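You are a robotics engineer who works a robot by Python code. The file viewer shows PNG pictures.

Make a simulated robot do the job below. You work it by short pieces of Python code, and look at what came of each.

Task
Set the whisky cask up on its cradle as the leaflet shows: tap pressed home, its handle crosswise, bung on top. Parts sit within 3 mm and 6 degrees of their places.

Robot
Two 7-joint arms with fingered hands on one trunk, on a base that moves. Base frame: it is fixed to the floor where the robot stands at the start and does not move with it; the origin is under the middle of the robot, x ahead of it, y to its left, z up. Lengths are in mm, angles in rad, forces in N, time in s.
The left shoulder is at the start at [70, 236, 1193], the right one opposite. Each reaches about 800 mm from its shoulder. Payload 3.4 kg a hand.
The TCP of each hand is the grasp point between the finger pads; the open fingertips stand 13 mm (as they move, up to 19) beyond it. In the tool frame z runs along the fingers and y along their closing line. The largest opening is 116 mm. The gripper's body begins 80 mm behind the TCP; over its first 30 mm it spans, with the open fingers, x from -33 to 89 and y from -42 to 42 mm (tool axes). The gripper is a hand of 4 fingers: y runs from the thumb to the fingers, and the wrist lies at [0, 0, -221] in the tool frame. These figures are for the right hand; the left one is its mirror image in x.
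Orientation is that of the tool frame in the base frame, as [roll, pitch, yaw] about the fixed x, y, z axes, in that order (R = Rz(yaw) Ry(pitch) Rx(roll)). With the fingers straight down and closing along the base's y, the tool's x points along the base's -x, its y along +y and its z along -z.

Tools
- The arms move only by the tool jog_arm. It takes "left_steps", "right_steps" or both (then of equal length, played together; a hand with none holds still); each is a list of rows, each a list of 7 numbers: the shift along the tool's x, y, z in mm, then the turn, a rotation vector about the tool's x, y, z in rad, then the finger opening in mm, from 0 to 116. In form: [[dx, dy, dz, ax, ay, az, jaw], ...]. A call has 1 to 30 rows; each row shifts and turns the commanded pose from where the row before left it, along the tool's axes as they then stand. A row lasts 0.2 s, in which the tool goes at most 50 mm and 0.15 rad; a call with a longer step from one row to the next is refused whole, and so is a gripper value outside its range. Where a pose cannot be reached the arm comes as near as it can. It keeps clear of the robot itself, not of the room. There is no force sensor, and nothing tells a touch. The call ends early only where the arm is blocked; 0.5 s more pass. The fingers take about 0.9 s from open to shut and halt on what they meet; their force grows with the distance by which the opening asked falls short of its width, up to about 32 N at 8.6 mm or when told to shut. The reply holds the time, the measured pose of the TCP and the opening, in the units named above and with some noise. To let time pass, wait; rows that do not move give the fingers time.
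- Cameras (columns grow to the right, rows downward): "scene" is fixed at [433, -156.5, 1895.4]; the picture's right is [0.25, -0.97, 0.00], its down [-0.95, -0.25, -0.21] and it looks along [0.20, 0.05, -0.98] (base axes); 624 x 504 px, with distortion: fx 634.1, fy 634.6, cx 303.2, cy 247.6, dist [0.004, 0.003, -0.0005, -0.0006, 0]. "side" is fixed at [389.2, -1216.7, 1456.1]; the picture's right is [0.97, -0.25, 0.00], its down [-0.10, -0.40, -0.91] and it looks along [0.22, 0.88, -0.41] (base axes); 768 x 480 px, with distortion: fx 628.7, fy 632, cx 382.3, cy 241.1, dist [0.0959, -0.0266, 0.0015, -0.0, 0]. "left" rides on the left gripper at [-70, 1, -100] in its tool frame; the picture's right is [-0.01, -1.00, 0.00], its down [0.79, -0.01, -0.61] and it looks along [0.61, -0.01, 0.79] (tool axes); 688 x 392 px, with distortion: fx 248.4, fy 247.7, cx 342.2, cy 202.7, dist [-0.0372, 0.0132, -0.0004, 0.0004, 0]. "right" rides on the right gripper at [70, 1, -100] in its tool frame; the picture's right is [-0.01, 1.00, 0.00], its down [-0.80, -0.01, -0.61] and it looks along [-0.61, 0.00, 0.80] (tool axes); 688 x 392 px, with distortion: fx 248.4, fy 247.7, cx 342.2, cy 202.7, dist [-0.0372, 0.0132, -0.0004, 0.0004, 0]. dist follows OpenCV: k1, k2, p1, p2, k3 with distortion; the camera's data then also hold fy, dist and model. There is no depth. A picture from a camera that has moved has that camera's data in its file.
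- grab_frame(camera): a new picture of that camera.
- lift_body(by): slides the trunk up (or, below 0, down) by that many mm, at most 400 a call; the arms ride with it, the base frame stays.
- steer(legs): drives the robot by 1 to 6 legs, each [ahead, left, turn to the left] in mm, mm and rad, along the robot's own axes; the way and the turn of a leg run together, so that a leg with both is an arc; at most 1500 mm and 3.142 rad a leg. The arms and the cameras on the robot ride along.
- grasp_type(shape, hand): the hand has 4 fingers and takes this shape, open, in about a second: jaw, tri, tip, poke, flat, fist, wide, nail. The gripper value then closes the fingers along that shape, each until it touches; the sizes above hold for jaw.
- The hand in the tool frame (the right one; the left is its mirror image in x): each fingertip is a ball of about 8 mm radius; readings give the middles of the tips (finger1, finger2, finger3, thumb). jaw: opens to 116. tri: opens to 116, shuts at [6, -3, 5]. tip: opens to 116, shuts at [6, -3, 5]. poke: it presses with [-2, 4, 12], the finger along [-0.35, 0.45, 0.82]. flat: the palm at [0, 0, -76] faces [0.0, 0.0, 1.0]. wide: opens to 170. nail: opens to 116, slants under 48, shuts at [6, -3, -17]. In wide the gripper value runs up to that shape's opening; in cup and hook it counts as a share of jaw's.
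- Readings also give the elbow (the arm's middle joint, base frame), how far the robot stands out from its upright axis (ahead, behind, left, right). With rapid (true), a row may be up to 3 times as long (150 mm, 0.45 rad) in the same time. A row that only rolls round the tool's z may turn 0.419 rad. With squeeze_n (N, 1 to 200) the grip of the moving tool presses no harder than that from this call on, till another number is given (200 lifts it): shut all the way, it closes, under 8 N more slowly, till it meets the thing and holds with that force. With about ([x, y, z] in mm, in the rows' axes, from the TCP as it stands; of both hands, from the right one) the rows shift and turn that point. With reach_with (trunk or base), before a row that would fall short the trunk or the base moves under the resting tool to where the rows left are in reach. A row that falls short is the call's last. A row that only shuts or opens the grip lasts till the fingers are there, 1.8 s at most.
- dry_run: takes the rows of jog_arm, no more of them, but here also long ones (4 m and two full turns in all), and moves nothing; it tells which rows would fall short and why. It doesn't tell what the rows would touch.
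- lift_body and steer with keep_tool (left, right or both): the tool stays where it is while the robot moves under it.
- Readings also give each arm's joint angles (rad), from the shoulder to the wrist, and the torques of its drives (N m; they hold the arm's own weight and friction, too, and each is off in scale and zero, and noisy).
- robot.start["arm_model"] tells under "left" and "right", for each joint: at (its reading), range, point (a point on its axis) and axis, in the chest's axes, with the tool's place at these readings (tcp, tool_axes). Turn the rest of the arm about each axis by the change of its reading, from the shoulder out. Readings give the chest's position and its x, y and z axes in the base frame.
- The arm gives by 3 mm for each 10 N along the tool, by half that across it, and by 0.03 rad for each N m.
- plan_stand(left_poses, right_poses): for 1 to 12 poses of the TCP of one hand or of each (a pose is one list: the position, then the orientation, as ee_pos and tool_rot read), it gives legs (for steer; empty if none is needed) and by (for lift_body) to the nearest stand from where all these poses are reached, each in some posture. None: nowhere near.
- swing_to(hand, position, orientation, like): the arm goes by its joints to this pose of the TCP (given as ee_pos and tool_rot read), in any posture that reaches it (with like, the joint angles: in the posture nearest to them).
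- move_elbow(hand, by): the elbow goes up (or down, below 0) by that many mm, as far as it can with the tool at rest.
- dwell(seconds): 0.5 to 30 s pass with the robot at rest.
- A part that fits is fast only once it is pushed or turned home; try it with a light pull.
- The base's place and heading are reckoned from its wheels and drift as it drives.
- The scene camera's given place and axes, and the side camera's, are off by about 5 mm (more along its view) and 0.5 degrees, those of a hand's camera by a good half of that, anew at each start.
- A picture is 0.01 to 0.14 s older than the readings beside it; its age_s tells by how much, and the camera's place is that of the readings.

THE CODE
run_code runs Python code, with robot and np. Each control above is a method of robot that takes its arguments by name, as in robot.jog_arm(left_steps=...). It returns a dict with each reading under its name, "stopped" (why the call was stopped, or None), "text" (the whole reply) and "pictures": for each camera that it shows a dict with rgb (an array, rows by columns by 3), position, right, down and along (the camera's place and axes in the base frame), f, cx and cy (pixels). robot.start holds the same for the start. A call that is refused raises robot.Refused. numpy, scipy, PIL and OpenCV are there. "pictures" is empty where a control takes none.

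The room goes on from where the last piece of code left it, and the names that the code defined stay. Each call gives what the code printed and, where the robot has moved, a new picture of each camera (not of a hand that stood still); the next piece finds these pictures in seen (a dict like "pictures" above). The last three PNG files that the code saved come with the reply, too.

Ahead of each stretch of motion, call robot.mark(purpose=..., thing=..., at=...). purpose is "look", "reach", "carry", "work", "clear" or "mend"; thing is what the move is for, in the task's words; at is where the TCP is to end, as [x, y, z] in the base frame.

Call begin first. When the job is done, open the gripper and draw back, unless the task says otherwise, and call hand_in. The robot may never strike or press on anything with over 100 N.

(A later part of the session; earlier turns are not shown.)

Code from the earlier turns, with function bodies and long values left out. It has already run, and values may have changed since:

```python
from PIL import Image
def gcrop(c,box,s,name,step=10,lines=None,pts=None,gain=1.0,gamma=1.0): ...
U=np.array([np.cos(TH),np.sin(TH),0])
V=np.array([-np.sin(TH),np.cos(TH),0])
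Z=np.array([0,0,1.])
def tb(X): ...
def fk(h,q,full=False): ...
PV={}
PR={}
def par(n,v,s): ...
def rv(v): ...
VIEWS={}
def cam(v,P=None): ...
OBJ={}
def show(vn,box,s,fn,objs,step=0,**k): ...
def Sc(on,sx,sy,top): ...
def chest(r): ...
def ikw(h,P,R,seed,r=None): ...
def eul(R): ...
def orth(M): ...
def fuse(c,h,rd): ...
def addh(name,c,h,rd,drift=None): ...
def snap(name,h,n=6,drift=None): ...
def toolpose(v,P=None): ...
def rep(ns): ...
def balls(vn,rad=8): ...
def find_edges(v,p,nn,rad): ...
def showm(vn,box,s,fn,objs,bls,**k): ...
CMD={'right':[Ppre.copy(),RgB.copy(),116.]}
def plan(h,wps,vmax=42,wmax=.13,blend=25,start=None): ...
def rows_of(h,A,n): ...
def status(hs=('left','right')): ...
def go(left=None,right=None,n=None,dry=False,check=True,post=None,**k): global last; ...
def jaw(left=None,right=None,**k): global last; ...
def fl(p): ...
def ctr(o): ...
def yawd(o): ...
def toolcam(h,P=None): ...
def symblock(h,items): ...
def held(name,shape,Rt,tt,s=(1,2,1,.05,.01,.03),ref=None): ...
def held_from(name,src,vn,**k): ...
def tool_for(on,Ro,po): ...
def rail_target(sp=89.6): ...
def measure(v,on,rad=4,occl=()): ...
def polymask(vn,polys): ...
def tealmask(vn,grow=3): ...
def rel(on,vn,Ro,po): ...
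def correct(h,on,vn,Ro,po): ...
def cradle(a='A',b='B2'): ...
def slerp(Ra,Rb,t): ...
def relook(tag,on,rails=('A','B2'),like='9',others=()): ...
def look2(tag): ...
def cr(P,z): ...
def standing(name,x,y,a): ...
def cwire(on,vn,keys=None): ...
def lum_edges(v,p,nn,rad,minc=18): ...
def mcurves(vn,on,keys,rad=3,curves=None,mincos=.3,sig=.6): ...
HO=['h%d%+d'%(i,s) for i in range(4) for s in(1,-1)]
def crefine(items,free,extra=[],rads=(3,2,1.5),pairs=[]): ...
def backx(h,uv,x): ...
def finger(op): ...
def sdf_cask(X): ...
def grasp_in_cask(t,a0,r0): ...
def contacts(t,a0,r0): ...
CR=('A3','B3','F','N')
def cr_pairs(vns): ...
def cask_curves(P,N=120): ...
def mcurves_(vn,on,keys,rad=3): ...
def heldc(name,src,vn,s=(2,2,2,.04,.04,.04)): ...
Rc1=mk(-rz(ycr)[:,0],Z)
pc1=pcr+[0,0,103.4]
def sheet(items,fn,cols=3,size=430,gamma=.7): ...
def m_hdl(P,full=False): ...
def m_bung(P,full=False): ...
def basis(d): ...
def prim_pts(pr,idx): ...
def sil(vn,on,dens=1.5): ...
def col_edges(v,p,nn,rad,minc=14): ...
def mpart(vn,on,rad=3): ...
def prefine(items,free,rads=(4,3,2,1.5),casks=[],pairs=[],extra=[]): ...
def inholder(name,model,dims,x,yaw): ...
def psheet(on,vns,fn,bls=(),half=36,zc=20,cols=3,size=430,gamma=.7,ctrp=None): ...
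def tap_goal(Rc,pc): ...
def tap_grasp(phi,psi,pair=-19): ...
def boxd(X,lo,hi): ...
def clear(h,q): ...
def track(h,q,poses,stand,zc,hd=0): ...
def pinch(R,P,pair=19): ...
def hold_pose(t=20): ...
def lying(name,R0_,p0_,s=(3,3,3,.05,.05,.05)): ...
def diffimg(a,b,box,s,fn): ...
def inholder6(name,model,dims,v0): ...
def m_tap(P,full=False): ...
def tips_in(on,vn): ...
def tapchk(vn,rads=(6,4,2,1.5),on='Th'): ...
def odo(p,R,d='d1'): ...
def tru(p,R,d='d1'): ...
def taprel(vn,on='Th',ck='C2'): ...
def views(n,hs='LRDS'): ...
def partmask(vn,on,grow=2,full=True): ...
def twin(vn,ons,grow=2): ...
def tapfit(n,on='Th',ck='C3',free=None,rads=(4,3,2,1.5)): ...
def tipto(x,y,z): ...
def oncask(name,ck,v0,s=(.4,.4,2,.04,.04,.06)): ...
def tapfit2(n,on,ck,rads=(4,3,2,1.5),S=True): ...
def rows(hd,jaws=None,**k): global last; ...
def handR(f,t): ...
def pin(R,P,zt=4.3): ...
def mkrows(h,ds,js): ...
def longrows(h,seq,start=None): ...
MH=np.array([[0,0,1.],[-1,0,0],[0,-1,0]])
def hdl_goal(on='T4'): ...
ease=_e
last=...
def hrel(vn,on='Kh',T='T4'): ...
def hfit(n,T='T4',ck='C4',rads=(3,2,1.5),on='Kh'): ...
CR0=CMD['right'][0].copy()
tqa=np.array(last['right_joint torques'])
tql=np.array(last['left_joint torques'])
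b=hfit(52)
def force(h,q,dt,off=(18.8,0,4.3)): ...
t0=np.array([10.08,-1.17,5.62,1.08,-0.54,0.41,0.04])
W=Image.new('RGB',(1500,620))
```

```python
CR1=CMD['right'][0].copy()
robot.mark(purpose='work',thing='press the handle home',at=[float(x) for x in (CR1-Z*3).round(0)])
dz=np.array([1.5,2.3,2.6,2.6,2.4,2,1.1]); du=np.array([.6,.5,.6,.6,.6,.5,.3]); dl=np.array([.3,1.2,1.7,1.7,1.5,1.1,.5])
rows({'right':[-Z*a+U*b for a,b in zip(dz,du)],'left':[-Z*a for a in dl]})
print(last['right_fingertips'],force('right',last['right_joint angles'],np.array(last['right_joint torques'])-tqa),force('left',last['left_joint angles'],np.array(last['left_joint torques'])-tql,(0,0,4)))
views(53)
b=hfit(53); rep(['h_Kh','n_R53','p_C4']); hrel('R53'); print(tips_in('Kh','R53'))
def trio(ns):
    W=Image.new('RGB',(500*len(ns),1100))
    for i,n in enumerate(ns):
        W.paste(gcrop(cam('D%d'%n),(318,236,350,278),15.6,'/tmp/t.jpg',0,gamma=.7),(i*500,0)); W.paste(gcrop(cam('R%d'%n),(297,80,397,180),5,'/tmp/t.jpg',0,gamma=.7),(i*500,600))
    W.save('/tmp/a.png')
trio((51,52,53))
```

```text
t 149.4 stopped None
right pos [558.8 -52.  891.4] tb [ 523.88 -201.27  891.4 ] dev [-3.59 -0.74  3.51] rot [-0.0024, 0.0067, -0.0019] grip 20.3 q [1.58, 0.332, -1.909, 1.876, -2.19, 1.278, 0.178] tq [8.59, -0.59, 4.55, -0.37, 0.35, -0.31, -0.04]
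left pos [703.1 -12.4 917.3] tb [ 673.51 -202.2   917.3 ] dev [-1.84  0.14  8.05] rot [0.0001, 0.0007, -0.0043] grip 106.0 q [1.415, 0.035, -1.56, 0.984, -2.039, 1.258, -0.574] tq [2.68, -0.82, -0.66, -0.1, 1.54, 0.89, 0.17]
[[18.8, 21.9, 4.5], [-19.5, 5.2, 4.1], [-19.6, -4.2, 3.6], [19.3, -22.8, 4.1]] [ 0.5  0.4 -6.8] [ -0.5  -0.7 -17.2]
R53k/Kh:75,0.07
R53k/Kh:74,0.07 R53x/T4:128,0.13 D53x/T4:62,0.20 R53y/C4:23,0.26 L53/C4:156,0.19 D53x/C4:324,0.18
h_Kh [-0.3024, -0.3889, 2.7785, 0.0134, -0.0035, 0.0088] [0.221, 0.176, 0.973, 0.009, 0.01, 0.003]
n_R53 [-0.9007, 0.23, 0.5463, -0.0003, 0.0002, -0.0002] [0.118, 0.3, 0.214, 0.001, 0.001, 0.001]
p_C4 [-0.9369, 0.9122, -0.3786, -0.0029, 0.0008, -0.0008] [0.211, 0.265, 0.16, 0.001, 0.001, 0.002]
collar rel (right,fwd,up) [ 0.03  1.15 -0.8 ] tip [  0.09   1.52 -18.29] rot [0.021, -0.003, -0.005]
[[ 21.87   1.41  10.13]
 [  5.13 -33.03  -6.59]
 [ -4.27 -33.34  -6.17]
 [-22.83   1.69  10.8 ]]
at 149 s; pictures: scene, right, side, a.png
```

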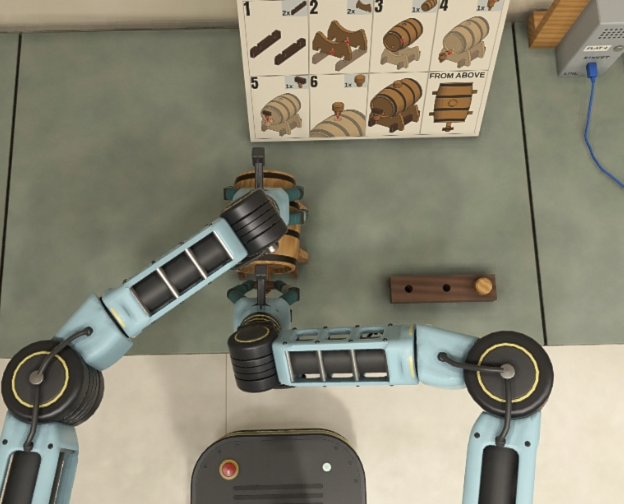

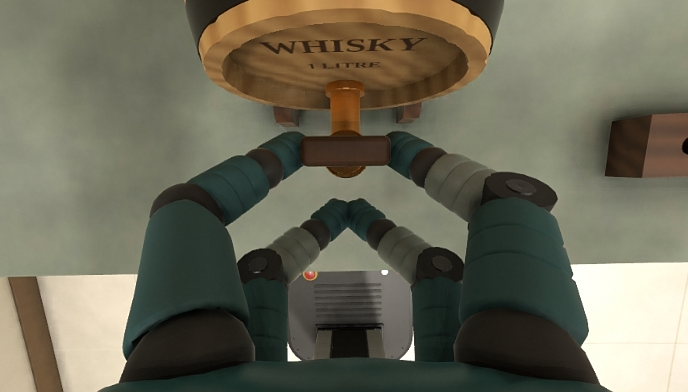

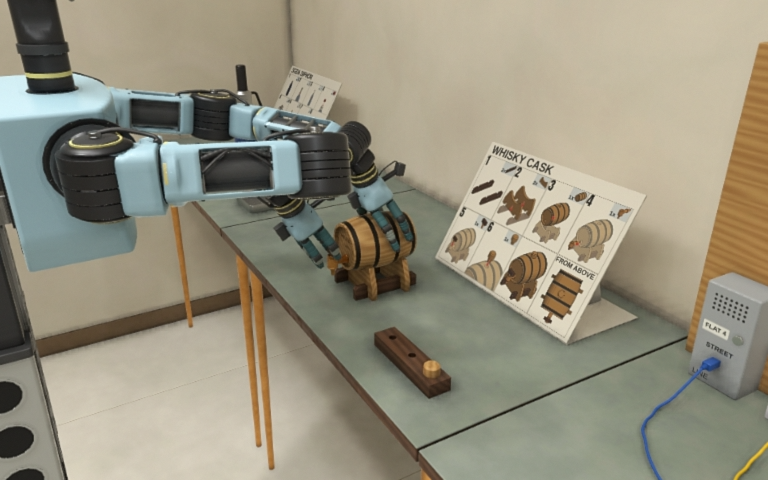

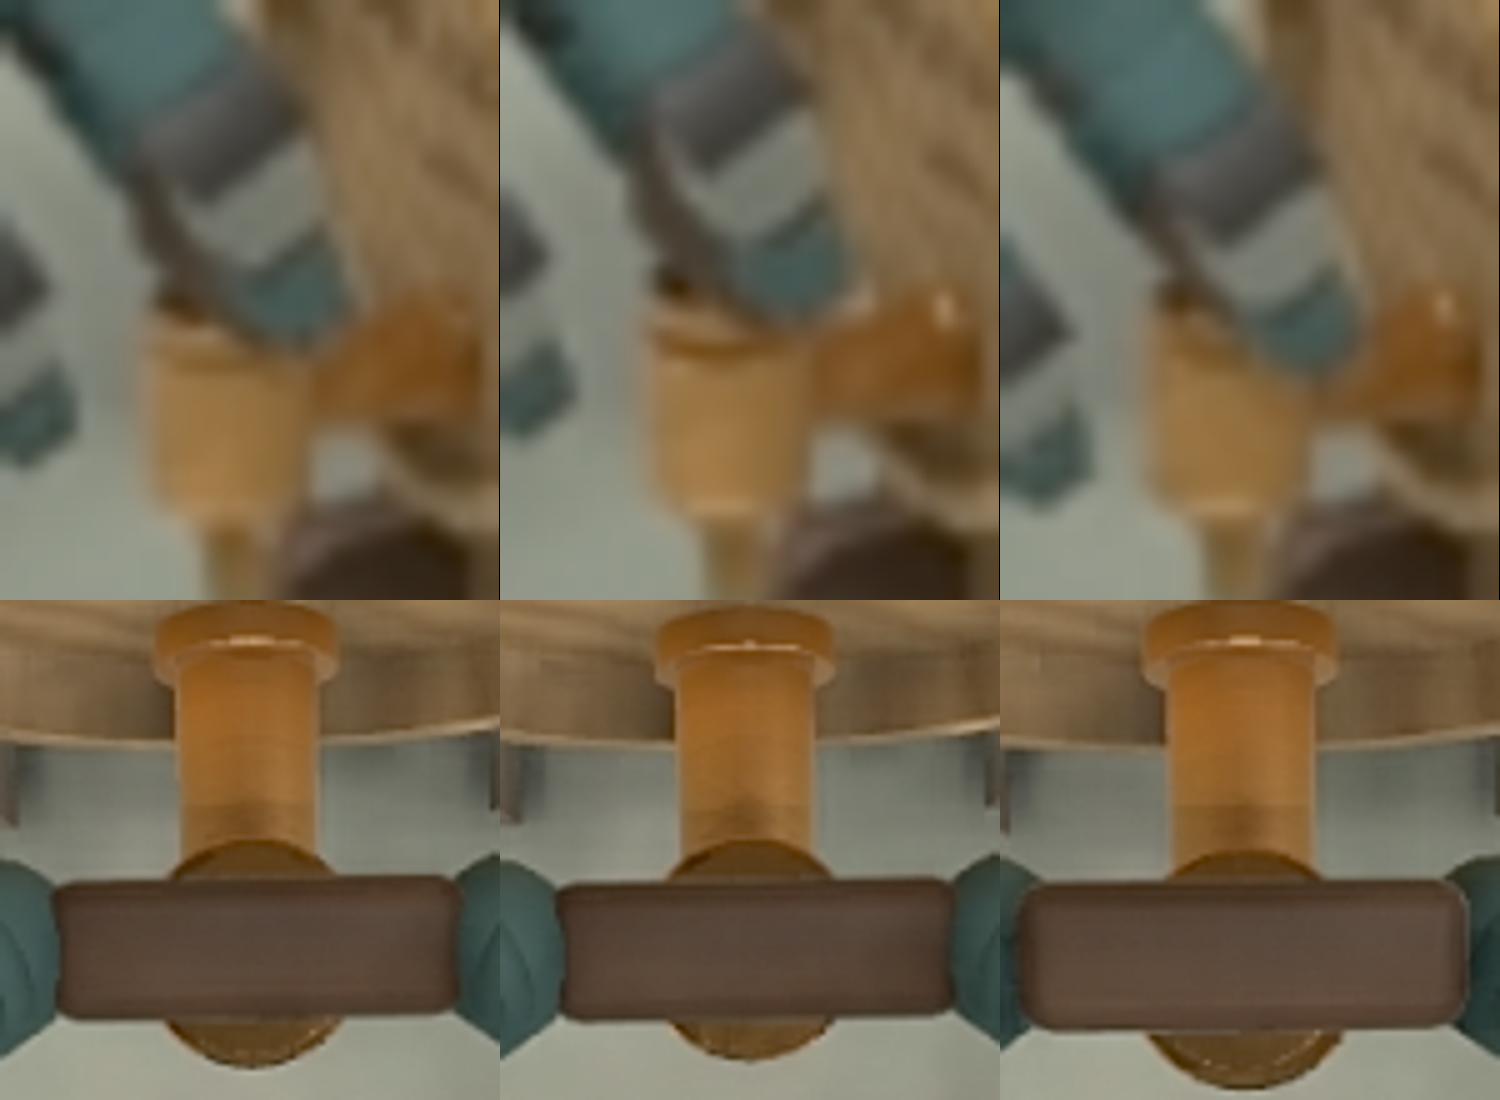

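```python
robot.mark(purpose='work',thing='try the handle with a light pull',at=[float(x) for x in (CMD['right'][0]+Z*7).round(0)])
rows({'right':[Z*a-U*b for a,b in zip([1.2,2,2,1.3,.5],[.3,.4,.3,0,0])]})
print(last['right_fingertips'],force('right',last['right_joint angles'],np.array(last['right_joint torques'])-tqa))
views(54)
PR['h_Kh']=(PV['h_Kh'].copy(),np.array([1,1,3,.05,.01,.02]))
b=hfit(54); rep(['h_Kh','n_R54','p_C4']); hrel('R54'); print(tips_in('Kh','R54'))
trio((52,53,54))
```

```text
t 151.4 stopped None
right pos [559.1 -51.  894. ] tb [ 524.44 -200.39  894.  ] dev [-2.33  0.53 -0.89] rot [-0.0073, 0.0117, -0.0028] grip 20.3 q [1.585, 0.337, -1.902, 1.88, -2.176, 1.281, 0.169] tq [11.24, -0.73, 6.49, -0.46, -0.58, -0.02, -0.06]
[[18.8, 21.9, 4.5], [-19.5, 5.2, 4.1], [-19.6, -4.2, 3.6], [19.3, -22.8, 4.1]] [ 1.   0.  -0.6]
R54k/Kh:107,0.09
R54k/Kh:101,0.07 R54x/T4:127,0.14 D54x/T4:61,0.24 R54y/C4:25,0.14 L54/C4:157,0.16 D54x/C4:322,0.18
h_Kh [-0.722, -1.2084, 2.3352, -0.0447, -0.0058, 0.0053] [0.183, 0.077, 0.538, 0.005, 0.01, 0.003]
n_R54 [-0.6801, 0.1632, 0.5861, -0.0002, 0.0, -0.0002] [0.118, 0.302, 0.223, 0.001, 0.001, 0.001]
p_C4 [-0.9274, 0.9381, -0.4078, -0.0022, 0.0021, -0.0004] [0.212, 0.265, 0.16, 0.001, 0.001, 0.002]
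collar rel (right,fwd,up) [-0.16  0.82  1.17] tip [ -0.06   0.07 -16.31] rot [-0.043, -0.006, -0.011]
[[ 22.32   1.69  10.63]
 [  5.65 -31.78  -8.03]
 [ -3.75 -32.14  -7.61]
 [-22.38   1.78  11.4 ]]
at 151 s; pictures: scene, side, a.png
```

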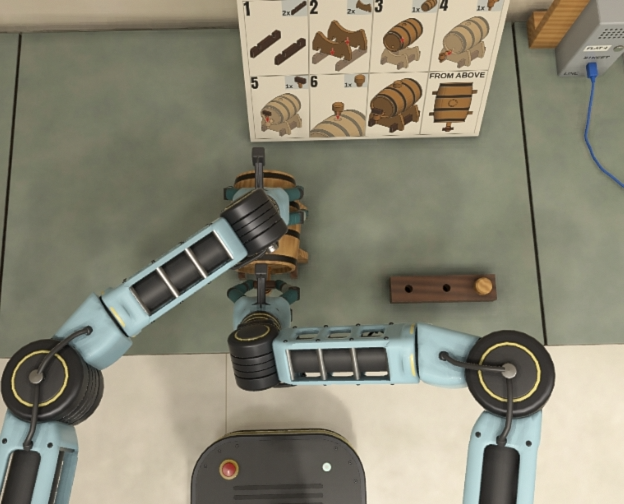

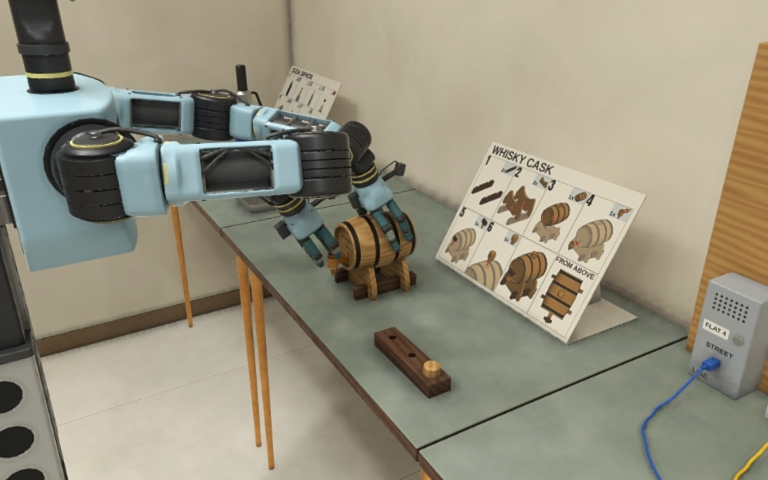

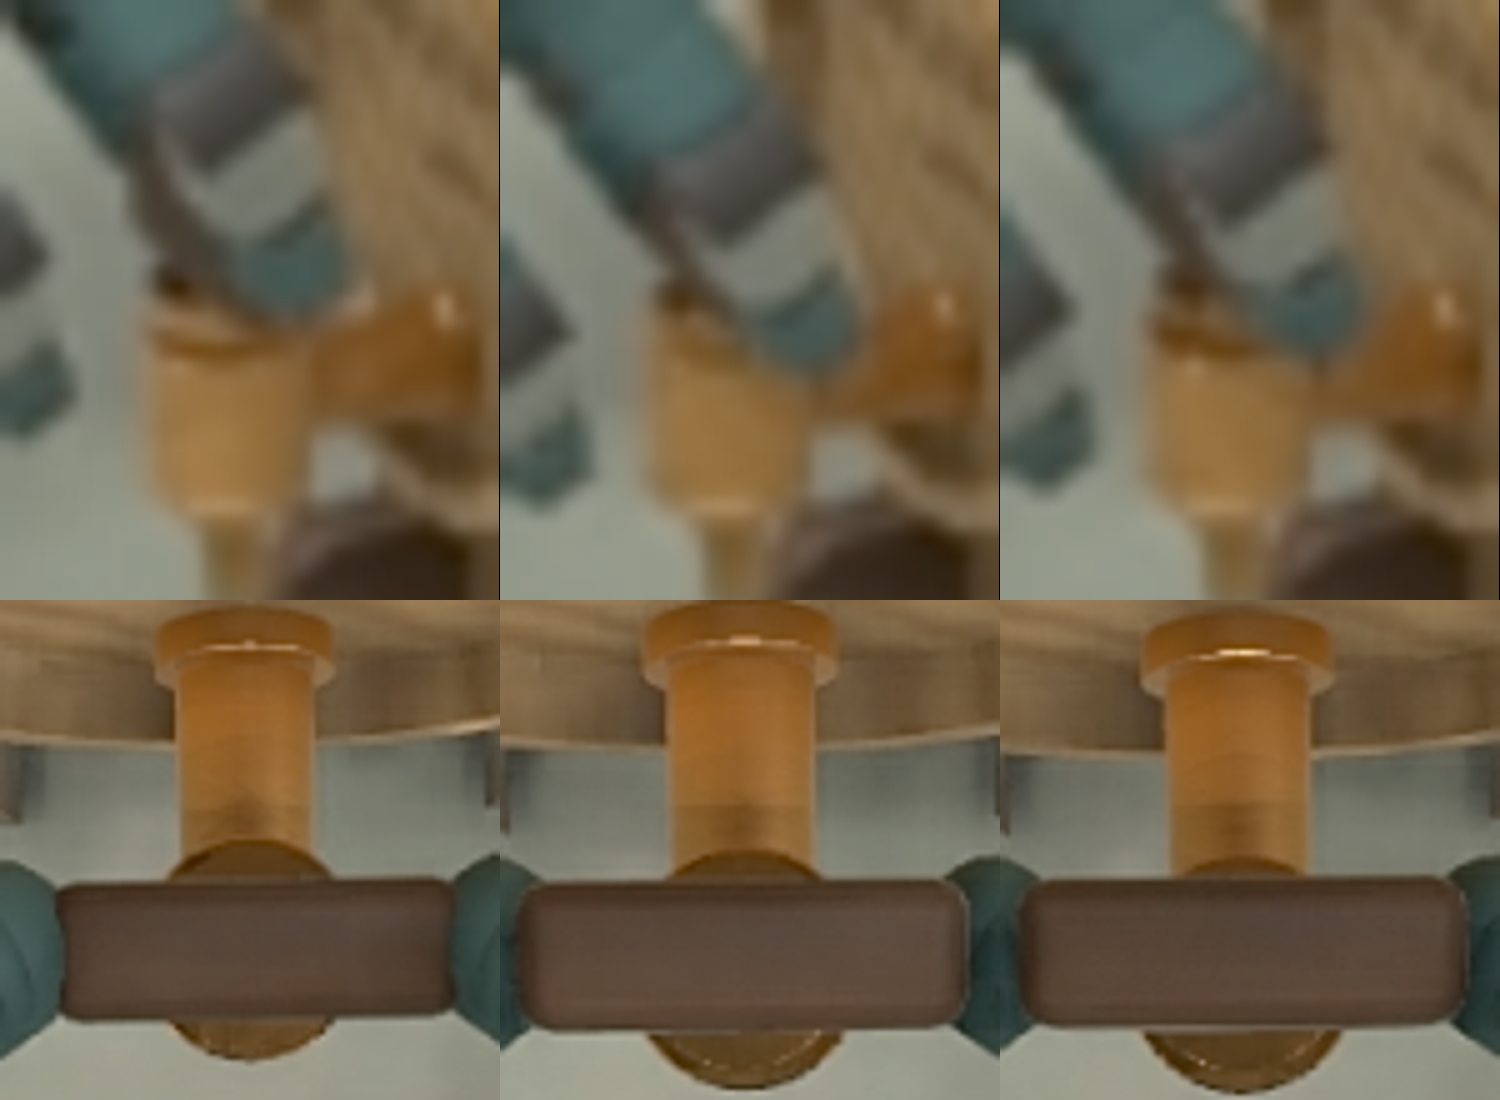

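```python
robot.mark(purpose='work',thing='press the handle home from above',at=[float(x) for x in (CMD['right'][0]+Z*22-U*2.5).round(0)])
ds=[-Z*1.3,-Z*1.3,0*Z,Z*4-U*.5,Z*9-U*1,Z*8-U*1,Z*4-U*.3,0*Z]
rows({'right':ds},jaws={'right':[0,0,46,46,46,46,46,0]})
print(last['right_fingertips'])
views(55)
def ontap(name,T,v0,s=(.4,.4,1.5,.04,.04,.06)):
    par('p_'+name,v0,s)
    def pose(P,v=None):
        RT,pT=OBJ[T]['pose'](P,v); R=RT@MH; k=P['p_'+name]; return R@rv(k[3:]),pT+RT@[P['tapd'][2],0,P['tapd'][0]]+R@k[:3]
    OBJ[name]=dict(model=m_hdl,pose=pose,deps=['p_'+name,'hdld']+OBJ[T]['deps'])
ontap('K2','T4',np.zeros(6))
W=Image.new('RGB',(1400,800)); W.paste(gcrop(cam('D55'),(312,228,356,278),16,'/tmp/t.jpg',0,gamma=.7),(0,0)); W.paste(gcrop(cam('R55'),(290,80,406,212),6,'/tmp/t.jpg',0,gamma=.7),(704,0)); W.save('/tmp/a.png')
psheet('K2',['R55','D55'],'/tmp/b.png',[],half=34,zc=5,size=700,cols=2); print(tips_in('K2','R55'))
```

```text
t 156.2 stopped None
right pos [556.1 -52.6 917.7] tb [ 521.12 -201.12  917.7 ] dev [-2.63 -0.31  0.41] rot [-0.0058, 0.0131, -0.0009] grip 0.3 q [1.621, 0.353, -1.868, 1.913, -2.131, 1.316, 0.157] tq [11.74, -0.4, 6.52, -0.14, -0.37, 0.03, 0.02]
[[19.7, 7.2, 3.3], [-18.8, 4.4, 5.3], [-18.6, -4.1, 4.2], [19.2, -2.4, 3.4]]
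[[  7.19   0.43  35.67]
 [  4.24 -32.8   16.14]
 [ -4.26 -33.08  17.19]
 [ -2.41   0.09  35.33]]
at 156 s; pictures: scene, right, side, a.png, b.png
```

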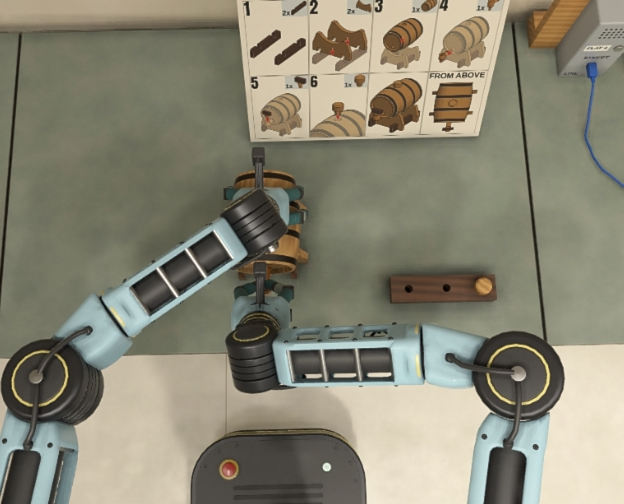

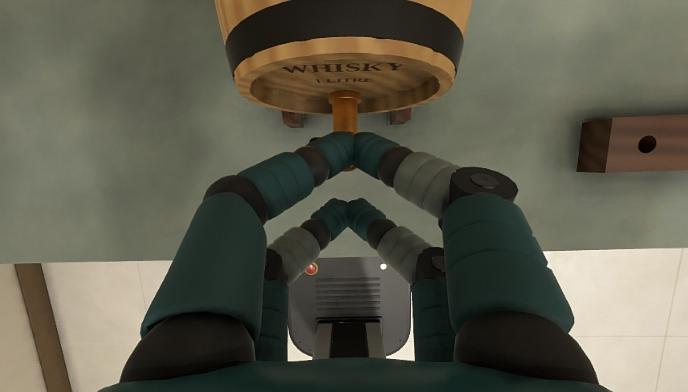

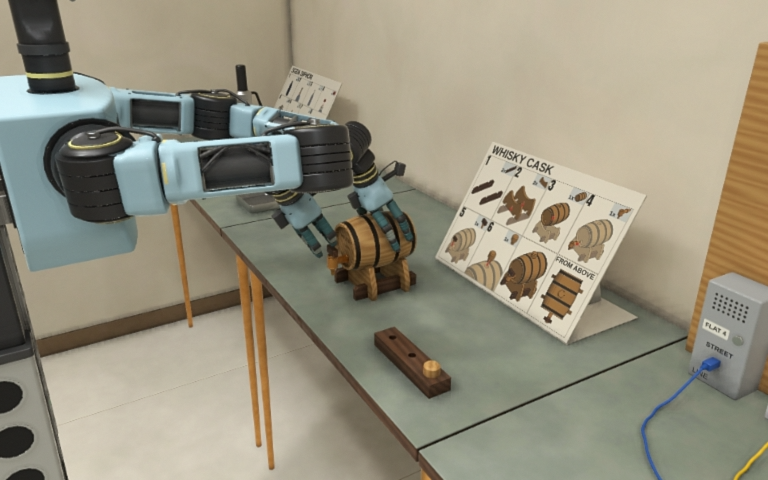

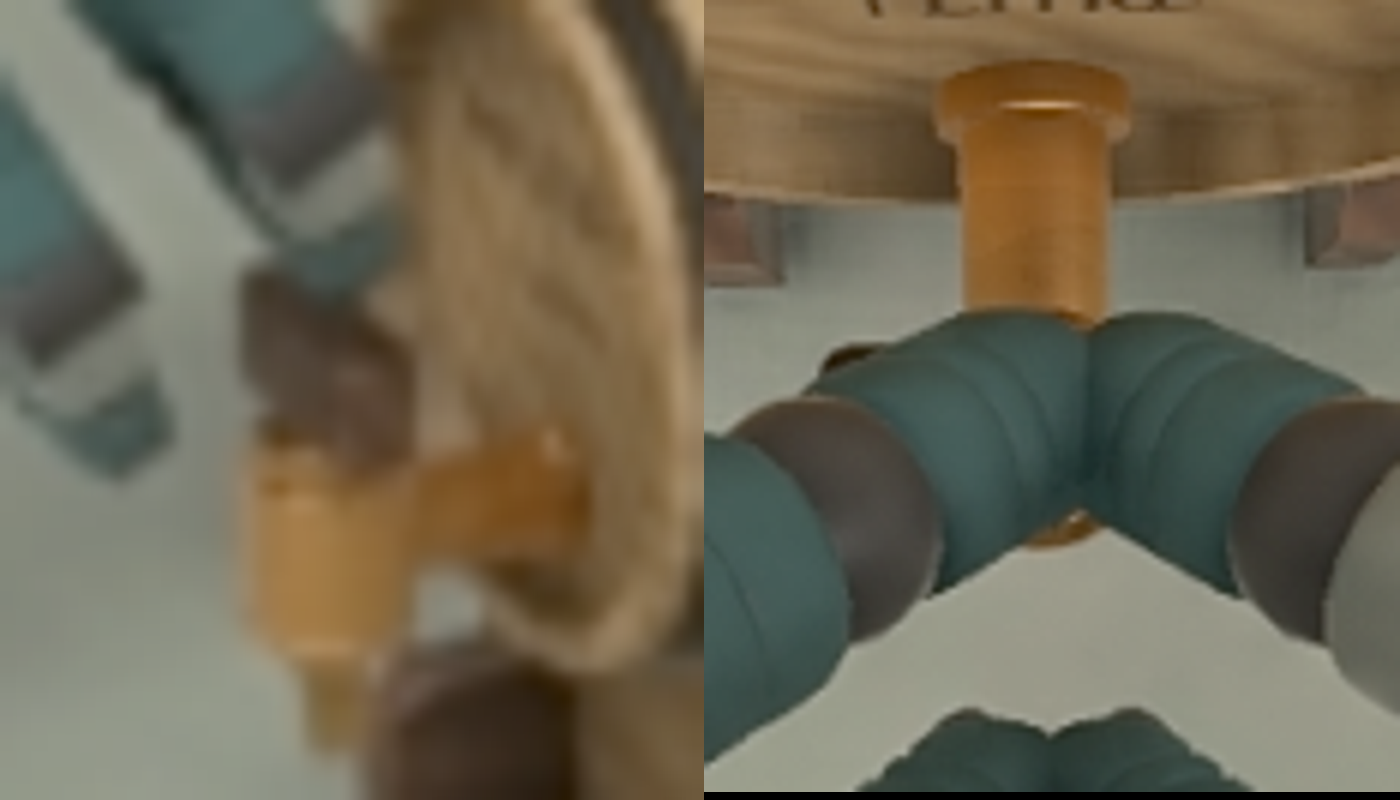

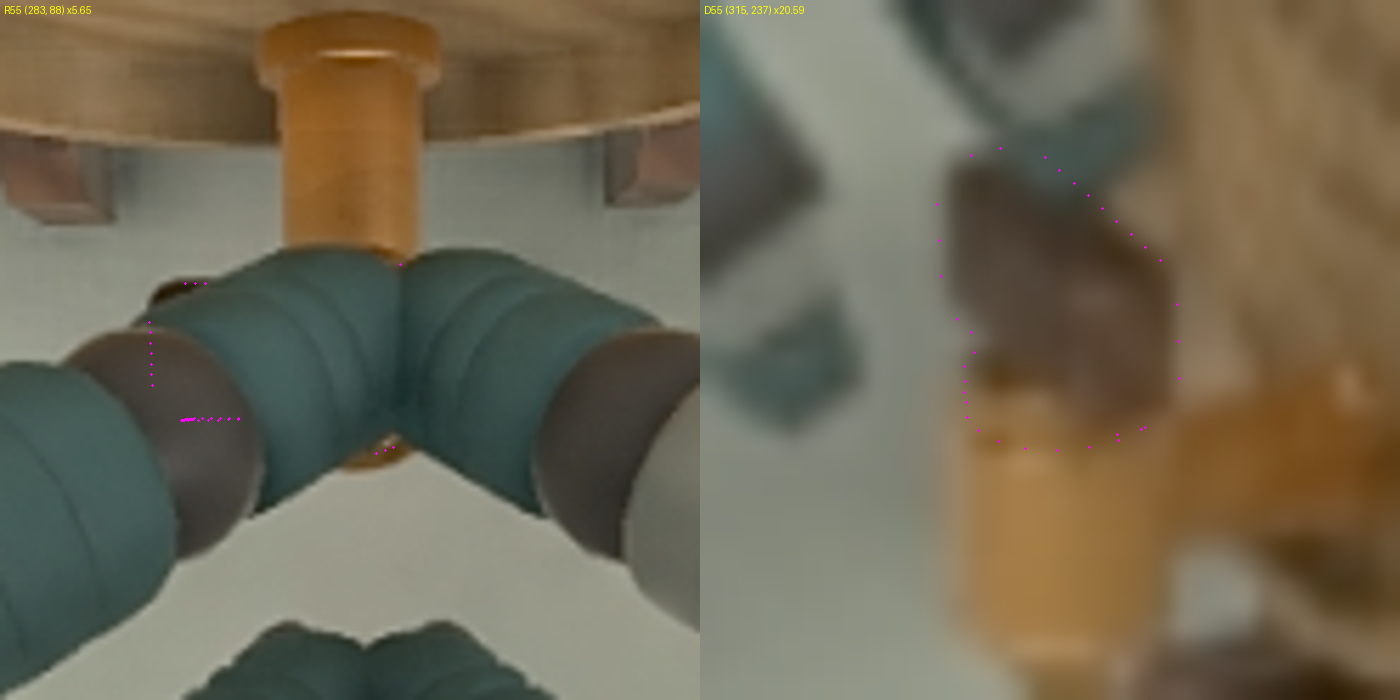

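```python
VIEWS['D55k']=dict(VIEWS['D55']); b=prefine([('D55k','K2')],['p_K2'],rads=(2,1.5,1.5)); rep(['p_K2'])
CR2=CMD['right'][0].copy(); tqa=np.array(last['right_joint torques'])
dz=np.array([1.5,2.6,3,3,2.8,2.4,1.6,.7]); du=np.array([0,0,.2,.6,.7,.6,.4,.2]); dv=np.array([.9,1,.3,0,0,0,0,0])
robot.mark(purpose='work',thing='press the handle home from above',at=[float(x) for x in (CR2-Z*7).round(0)])
rows({'right':[-Z*a+U*b+V*c for a,b,c in zip(dz,du,dv)]})
print(last['right_fingertips'],force('right',last['right_joint angles'],np.array(last['right_joint torques'])-tqa),force('left',last['left_joint angles'],np.array(last['left_joint torques'])-tql,(0,0,4)))
views(56)
W=Image.new('RGB',(1400,800)); W.paste(gcrop(cam('D56'),(312,228,356,278),16,'/tmp/t.jpg',0,gamma=.7),(0,0)); W.paste(gcrop(cam('R56'),(290,80,406,212),6,'/tmp/t.jpg',0,gamma=.7),(704,0)); W.save('/tmp/a.png')
print(tips_in('K2','R56'))
```

```text
D55k/K2:32,0.14
p_K2 [-0.0148, -0.0079, 0.2461, -0.0075, -0.0078, -0.0182] [0.384, 0.33, 0.602, 0.032, 0.034, 0.038]
t 158.0 stopped None
right pos [555.2 -50.5 910.7] tb [ 520.82 -198.85  910.7 ] dev [-5.54 -1.06 11.01] rot [-0.0026, -0.0067, -0.0059] grip 0.3 q [1.604, 0.335, -1.883, 1.897, -2.168, 1.311, 0.175] tq [2.38, -1.56, -0.81, -0.84, 1.43, -1.3, 0.03]
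[[19.1, 7.5, 2.6], [-18.8, 4.4, 5.3], [-18.6, -4.1, 4.2], [19.2, -2.2, 2.9]] [  6.2   4.6 -25.7] [ -4.2  -0.7 -17.1]
[[  5.57  -0.85  29.51]
 [  2.64 -32.72   8.79]
 [ -5.85 -33.14   9.88]
 [ -4.13  -0.7   29.34]]
at 158 s; pictures: scene, right, side, a.png
```

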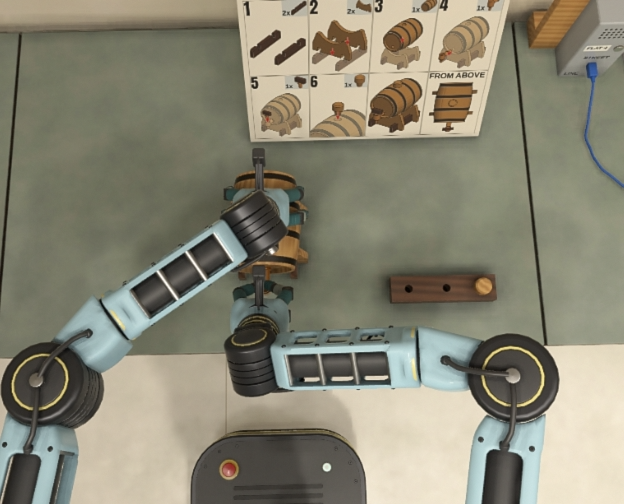

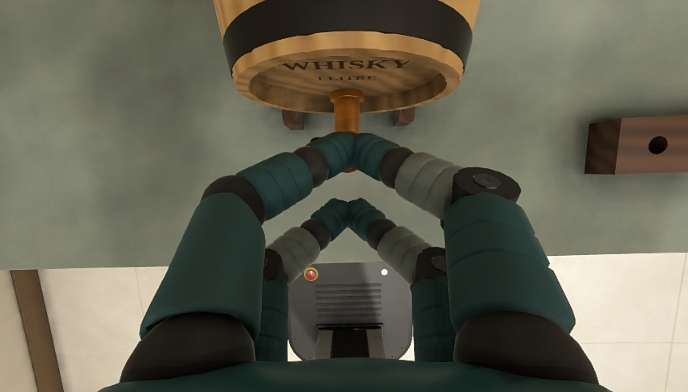

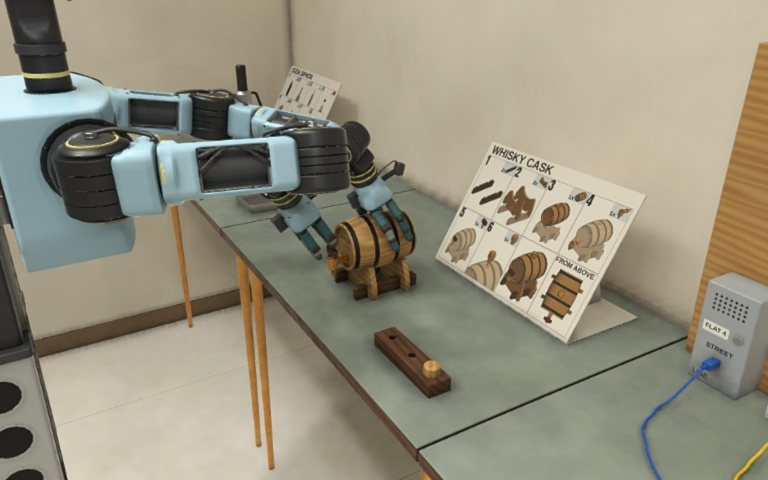

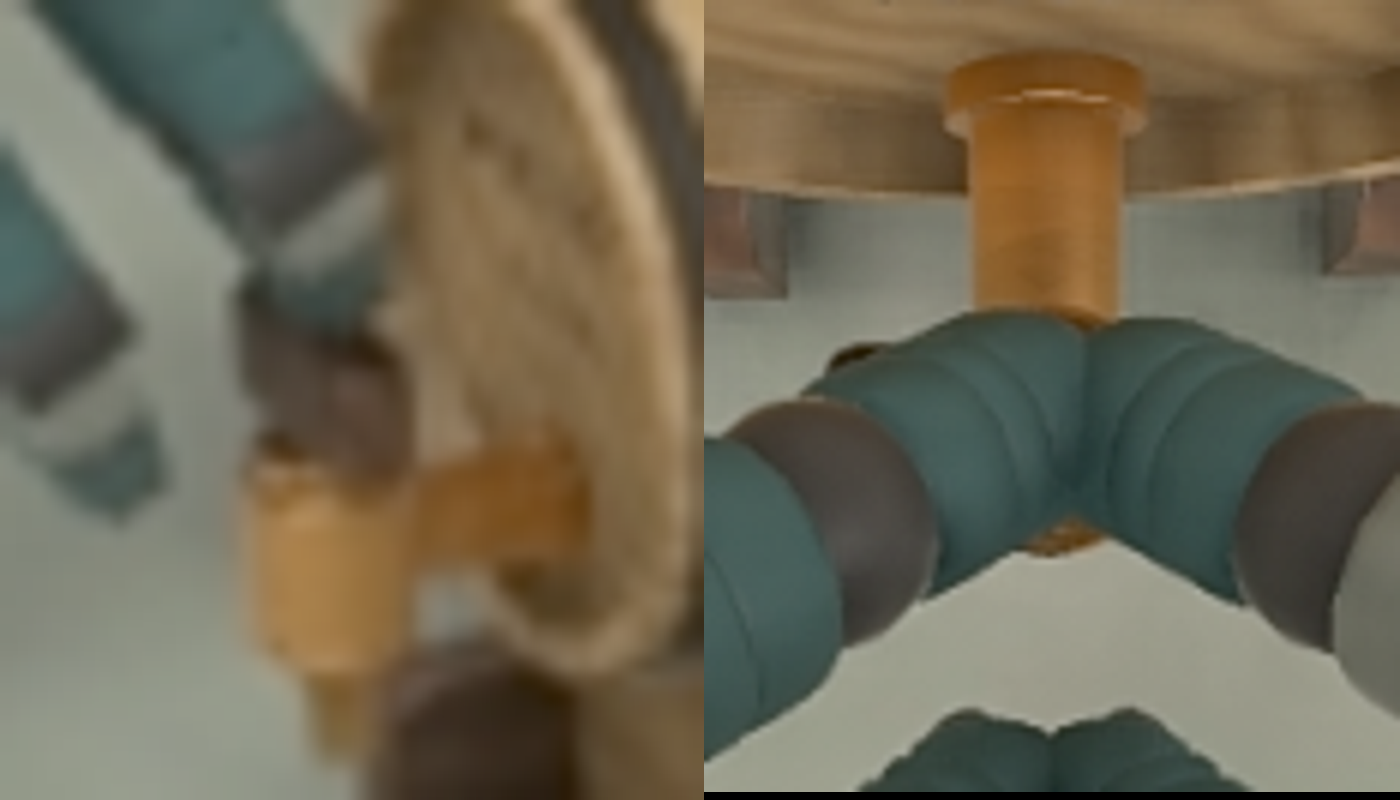

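```python
RG,pG=OBJ['G']['pose'](PV,None); print(tb(pG))
Rb=CMD['right'][1]; pGG,_=odo(pG+Z*10.5-Rb@[-18.9,0,4.4],Rb); print(tb(pGG))
c0=CMD['right']
RW=[(c0[0]+Z*34-U*3,Rb,8),(c0[0]+Z*38-V*70-U*3,Rb,40),(pGG+Z*50+V*50,Rb,44),(pGG+Z*24+np.array([3.3,.6,0]),Rb,44)]
A,n=plan('right',RW,blend=12); N=18
s=(np.arange(N)+.5)/N; v=np.minimum(.08+(s/.3)**2,1)*np.sin(np.clip((1-s)/.3,0,1)*np.pi/2); cs=np.cumsum(v)/v.sum()
_e=ease; ease=lambda n:cs; rr,endR=rows_of('right',A,N); ease=_e
print(np.linalg.norm(np.array(rr)[:,:3],axis=1).round(1),np.array(rr)[:,6])
dL=[Z*a for a in np.r_[[1.5,3,3.5],np.zeros(N-3)]]; lr=mkrows('left',dL,[95]*N)
t=robot.dry_run(right_steps=rr,left_steps=lr)['text']; print(t[:100])
if 'every row' in t:
    robot.mark(purpose='reach',thing='bung',at=[float(x) for x in endR[0].round(0)])
    last=robot.jog_arm(right_steps=rr,left_steps=lr); CMD['right']=endR; CMD['left'][0]=CMD['left'][0]+np.sum(dL,0); status(); print(last['right_fingertips'])
    views(57)
    b=prefine([('R57','G')],['n_R57'],pairs=[('R57','H')]); rep(['n_R57']); print(tips_in('G','R57'))
    psheet('G',['R57'],'/tmp/a.png',b,half=45,zc=10,size=800,cols=1)
    gcrop(cam('S57'),(225,215,320,305),10,'/tmp/b.png',0,gamma=.7)
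```

```text
[ 545.55 -567.59  826.05]
[ 557.85 -568.49  849.56]
[ 2.9  5.1  9.5 14.3 22.7 32.3 32.  32.3 32.3 32.3 32.3 32.3 32.3 31.2 27.1 21.5 13.7  4.7] [ 0.67  1.86  4.1   8.36 19.19 33.9  40.3  40.81 41.31 41.82 42.33 42.83 43.34 43.83 44.   44.   44.   44.  ]
every row is in reach
left fingertips at the last pose, as now bent (base frame): [[708.0, 48.0, 917
t 162.9 stopped None
left pos [702.7 -12.1 917.8] tb [ 673.21 -201.8   917.8 ] dev [-2.24  0.44  0.55] rot [0.0013, 0.0031, -0.0045] grip 106.0 q [1.412, 0.042, -1.566, 1.0, -2.042, 1.258, -0.562] tq [12.83, -0.95, 3.96, 0.45, 0.23, -0.25, 0.19]
right pos [ 690.6 -396.9  872.4] tb [ 557.43 -568.97  872.4 ] dev [-3.57 -1.17 -1.16] rot [-0.0066, 0.0129, -0.0043] grip 42.2 q [1.588, 1.393, -1.993, 1.909, -2.058, 0.787, -0.801] tq [8.15, -0.49, 7.05, 0.58, -0.15, -0.23, 0.06]
[[19.4, 28.6, 4.9], [-19.3, 30.2, 5.0], [-19.4, -28.8, 5.1], [18.2, -30.9, 5.1]]
R57/G:107,0.13 R57/H:151,0.18
n_R57 [-0.23, -0.1605, -0.2575, 0.0, -0.0006, 0.0007] [0.074, 0.071, 0.146, 0.001, 0.001, 0.001]
[[ 28.94  32.89  50.26]
 [ 29.75  -0.99  31.51]
 [-29.23  -0.62  33.11]
 [-30.57  32.36  51.26]]
at 163 s; pictures: scene, right, side, a.png, b.png
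```

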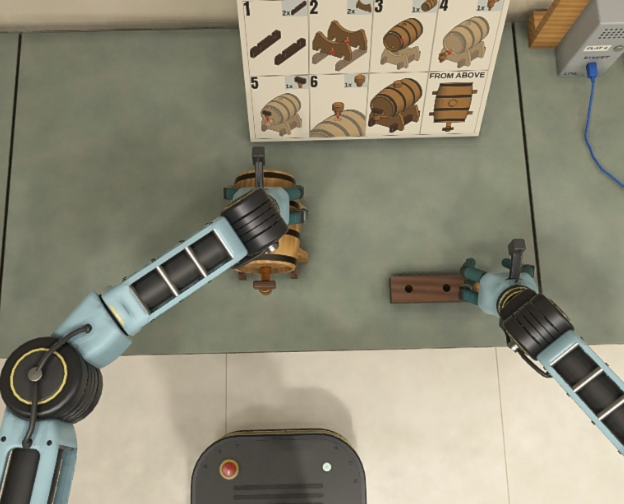

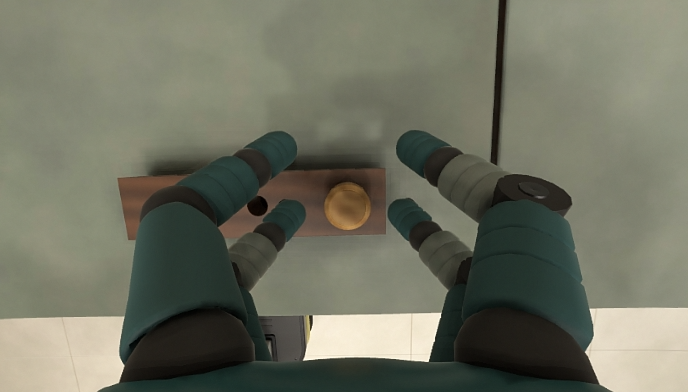

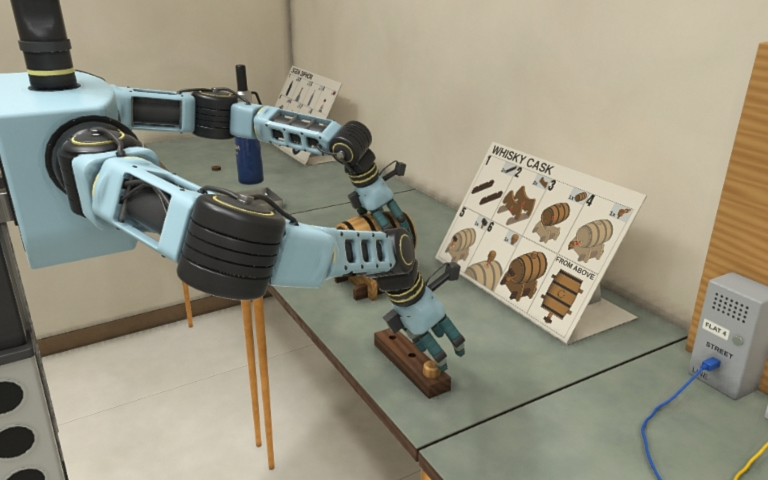

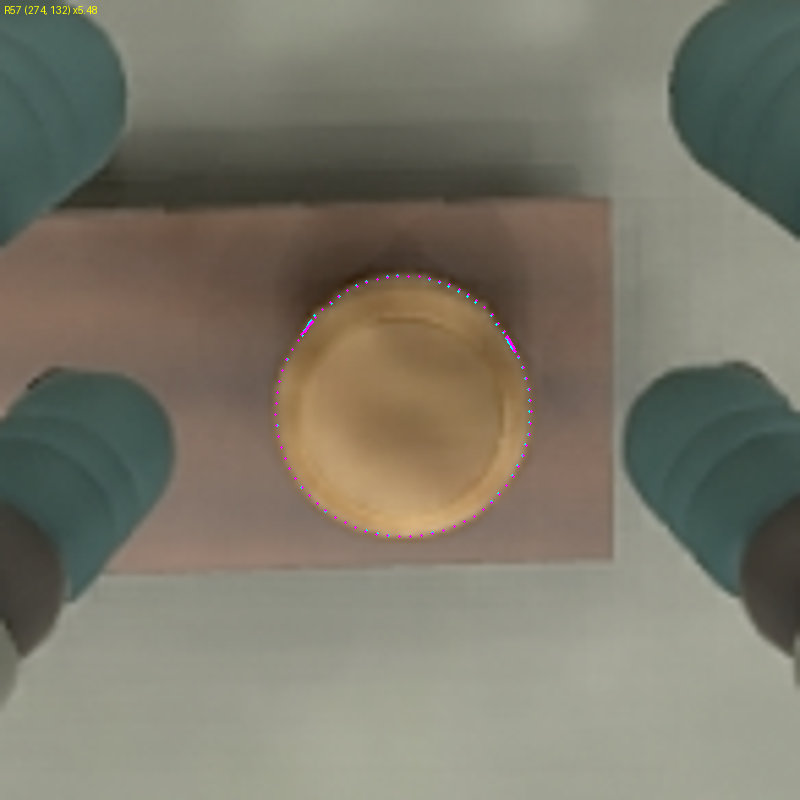

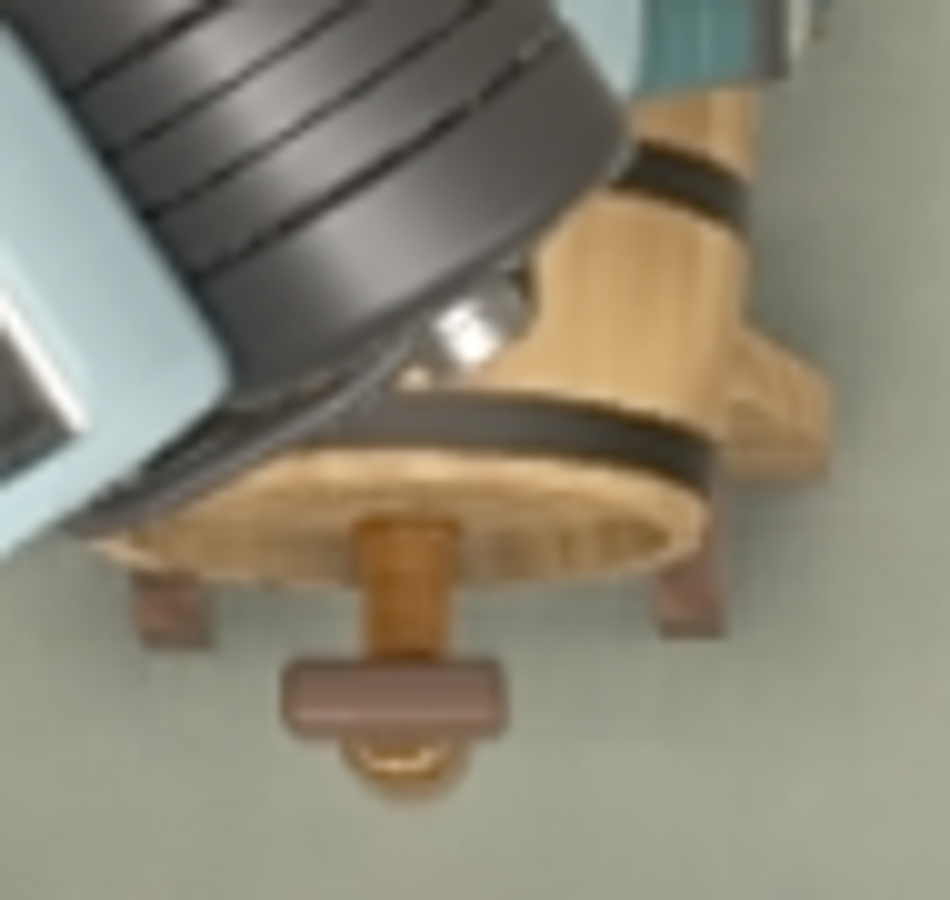

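```python
ARM=[[(0,330),(130,280),(222,222),(222,185),(250,183),(250,140),(268,140),(268,183),(310,185),(310,228),(285,232),(275,255),(240,262),(140,350),(0,500)]]
twin('S57',['T4','K2'],1); polymask('S57x',ARM); VIEWS['S57k']=dict(VIEWS['S57']); VIEWS['S57t']=dict(VIEWS['S57']); VIEWS['S57t']['mask']=VIEWS['S57']['mask']|partmask('S57','K2',1)
PR['p_K2']=(np.zeros(6),np.array([.4,.4,1.5,.03,.03,.1]))
b=prefine([('S57t','T4'),('S57k','K2'),('D55k','K2')],['p_C4','n_L57','p_K2'],rads=(3,2,1.5),casks=[('L57','C4',HO+['bung']),('S57x','C4',HO)]); rep(['p_C4','p_K2'])
rel('C4','S57',Rc1,pc1)
print({o:OBJ[o]['deps'] for o in CR})
W=Image.new('RGB',(1700,900))
W.paste(show('S57',(225,205,320,305),8,'/tmp/t.jpg',list(CR),gamma=.7),(0,0)); W.paste(show('D55',(325,255,425,305),9,'/tmp/t.jpg',list(CR),gamma=.7),(780,0)); W.paste(show('R55',(260,80,440,150),5,'/tmp/t.jpg',list(CR),gamma=.7),(780,480)); W.save('/tmp/a.png')
```

```text
S57t/T4:45,0.22 S57k/K2:56,0.24 D55k/K2:33,0.18 L57/C4:159,0.18 S57x/C4:127,0.14
p_C4 [-0.231, 0.5558, -0.5204, -0.0016, 0.001, 0.0028] [0.39, 0.201, 0.152, 0.001, 0.002, 0.002]
p_K2 [-0.1982, -0.0624, -0.1182, -0.0166, -0.0039, -0.0102] [0.296, 0.277, 0.664, 0.022, 0.02, 0.026]
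C4 offset (u,v,z) [ 0.57  0.5  -0.16] rot [-0.0025, 0.0018, -0.004]
{'A3': ['p_A3', 'rail', 'z0'], 'B3': ['p_B3', 'rail', 'z0'], 'F': ['p_F', 'sad', 'z0'], 'N': ['p_N', 'sad', 'z0']}
at 163 s; pictures: a.png
```

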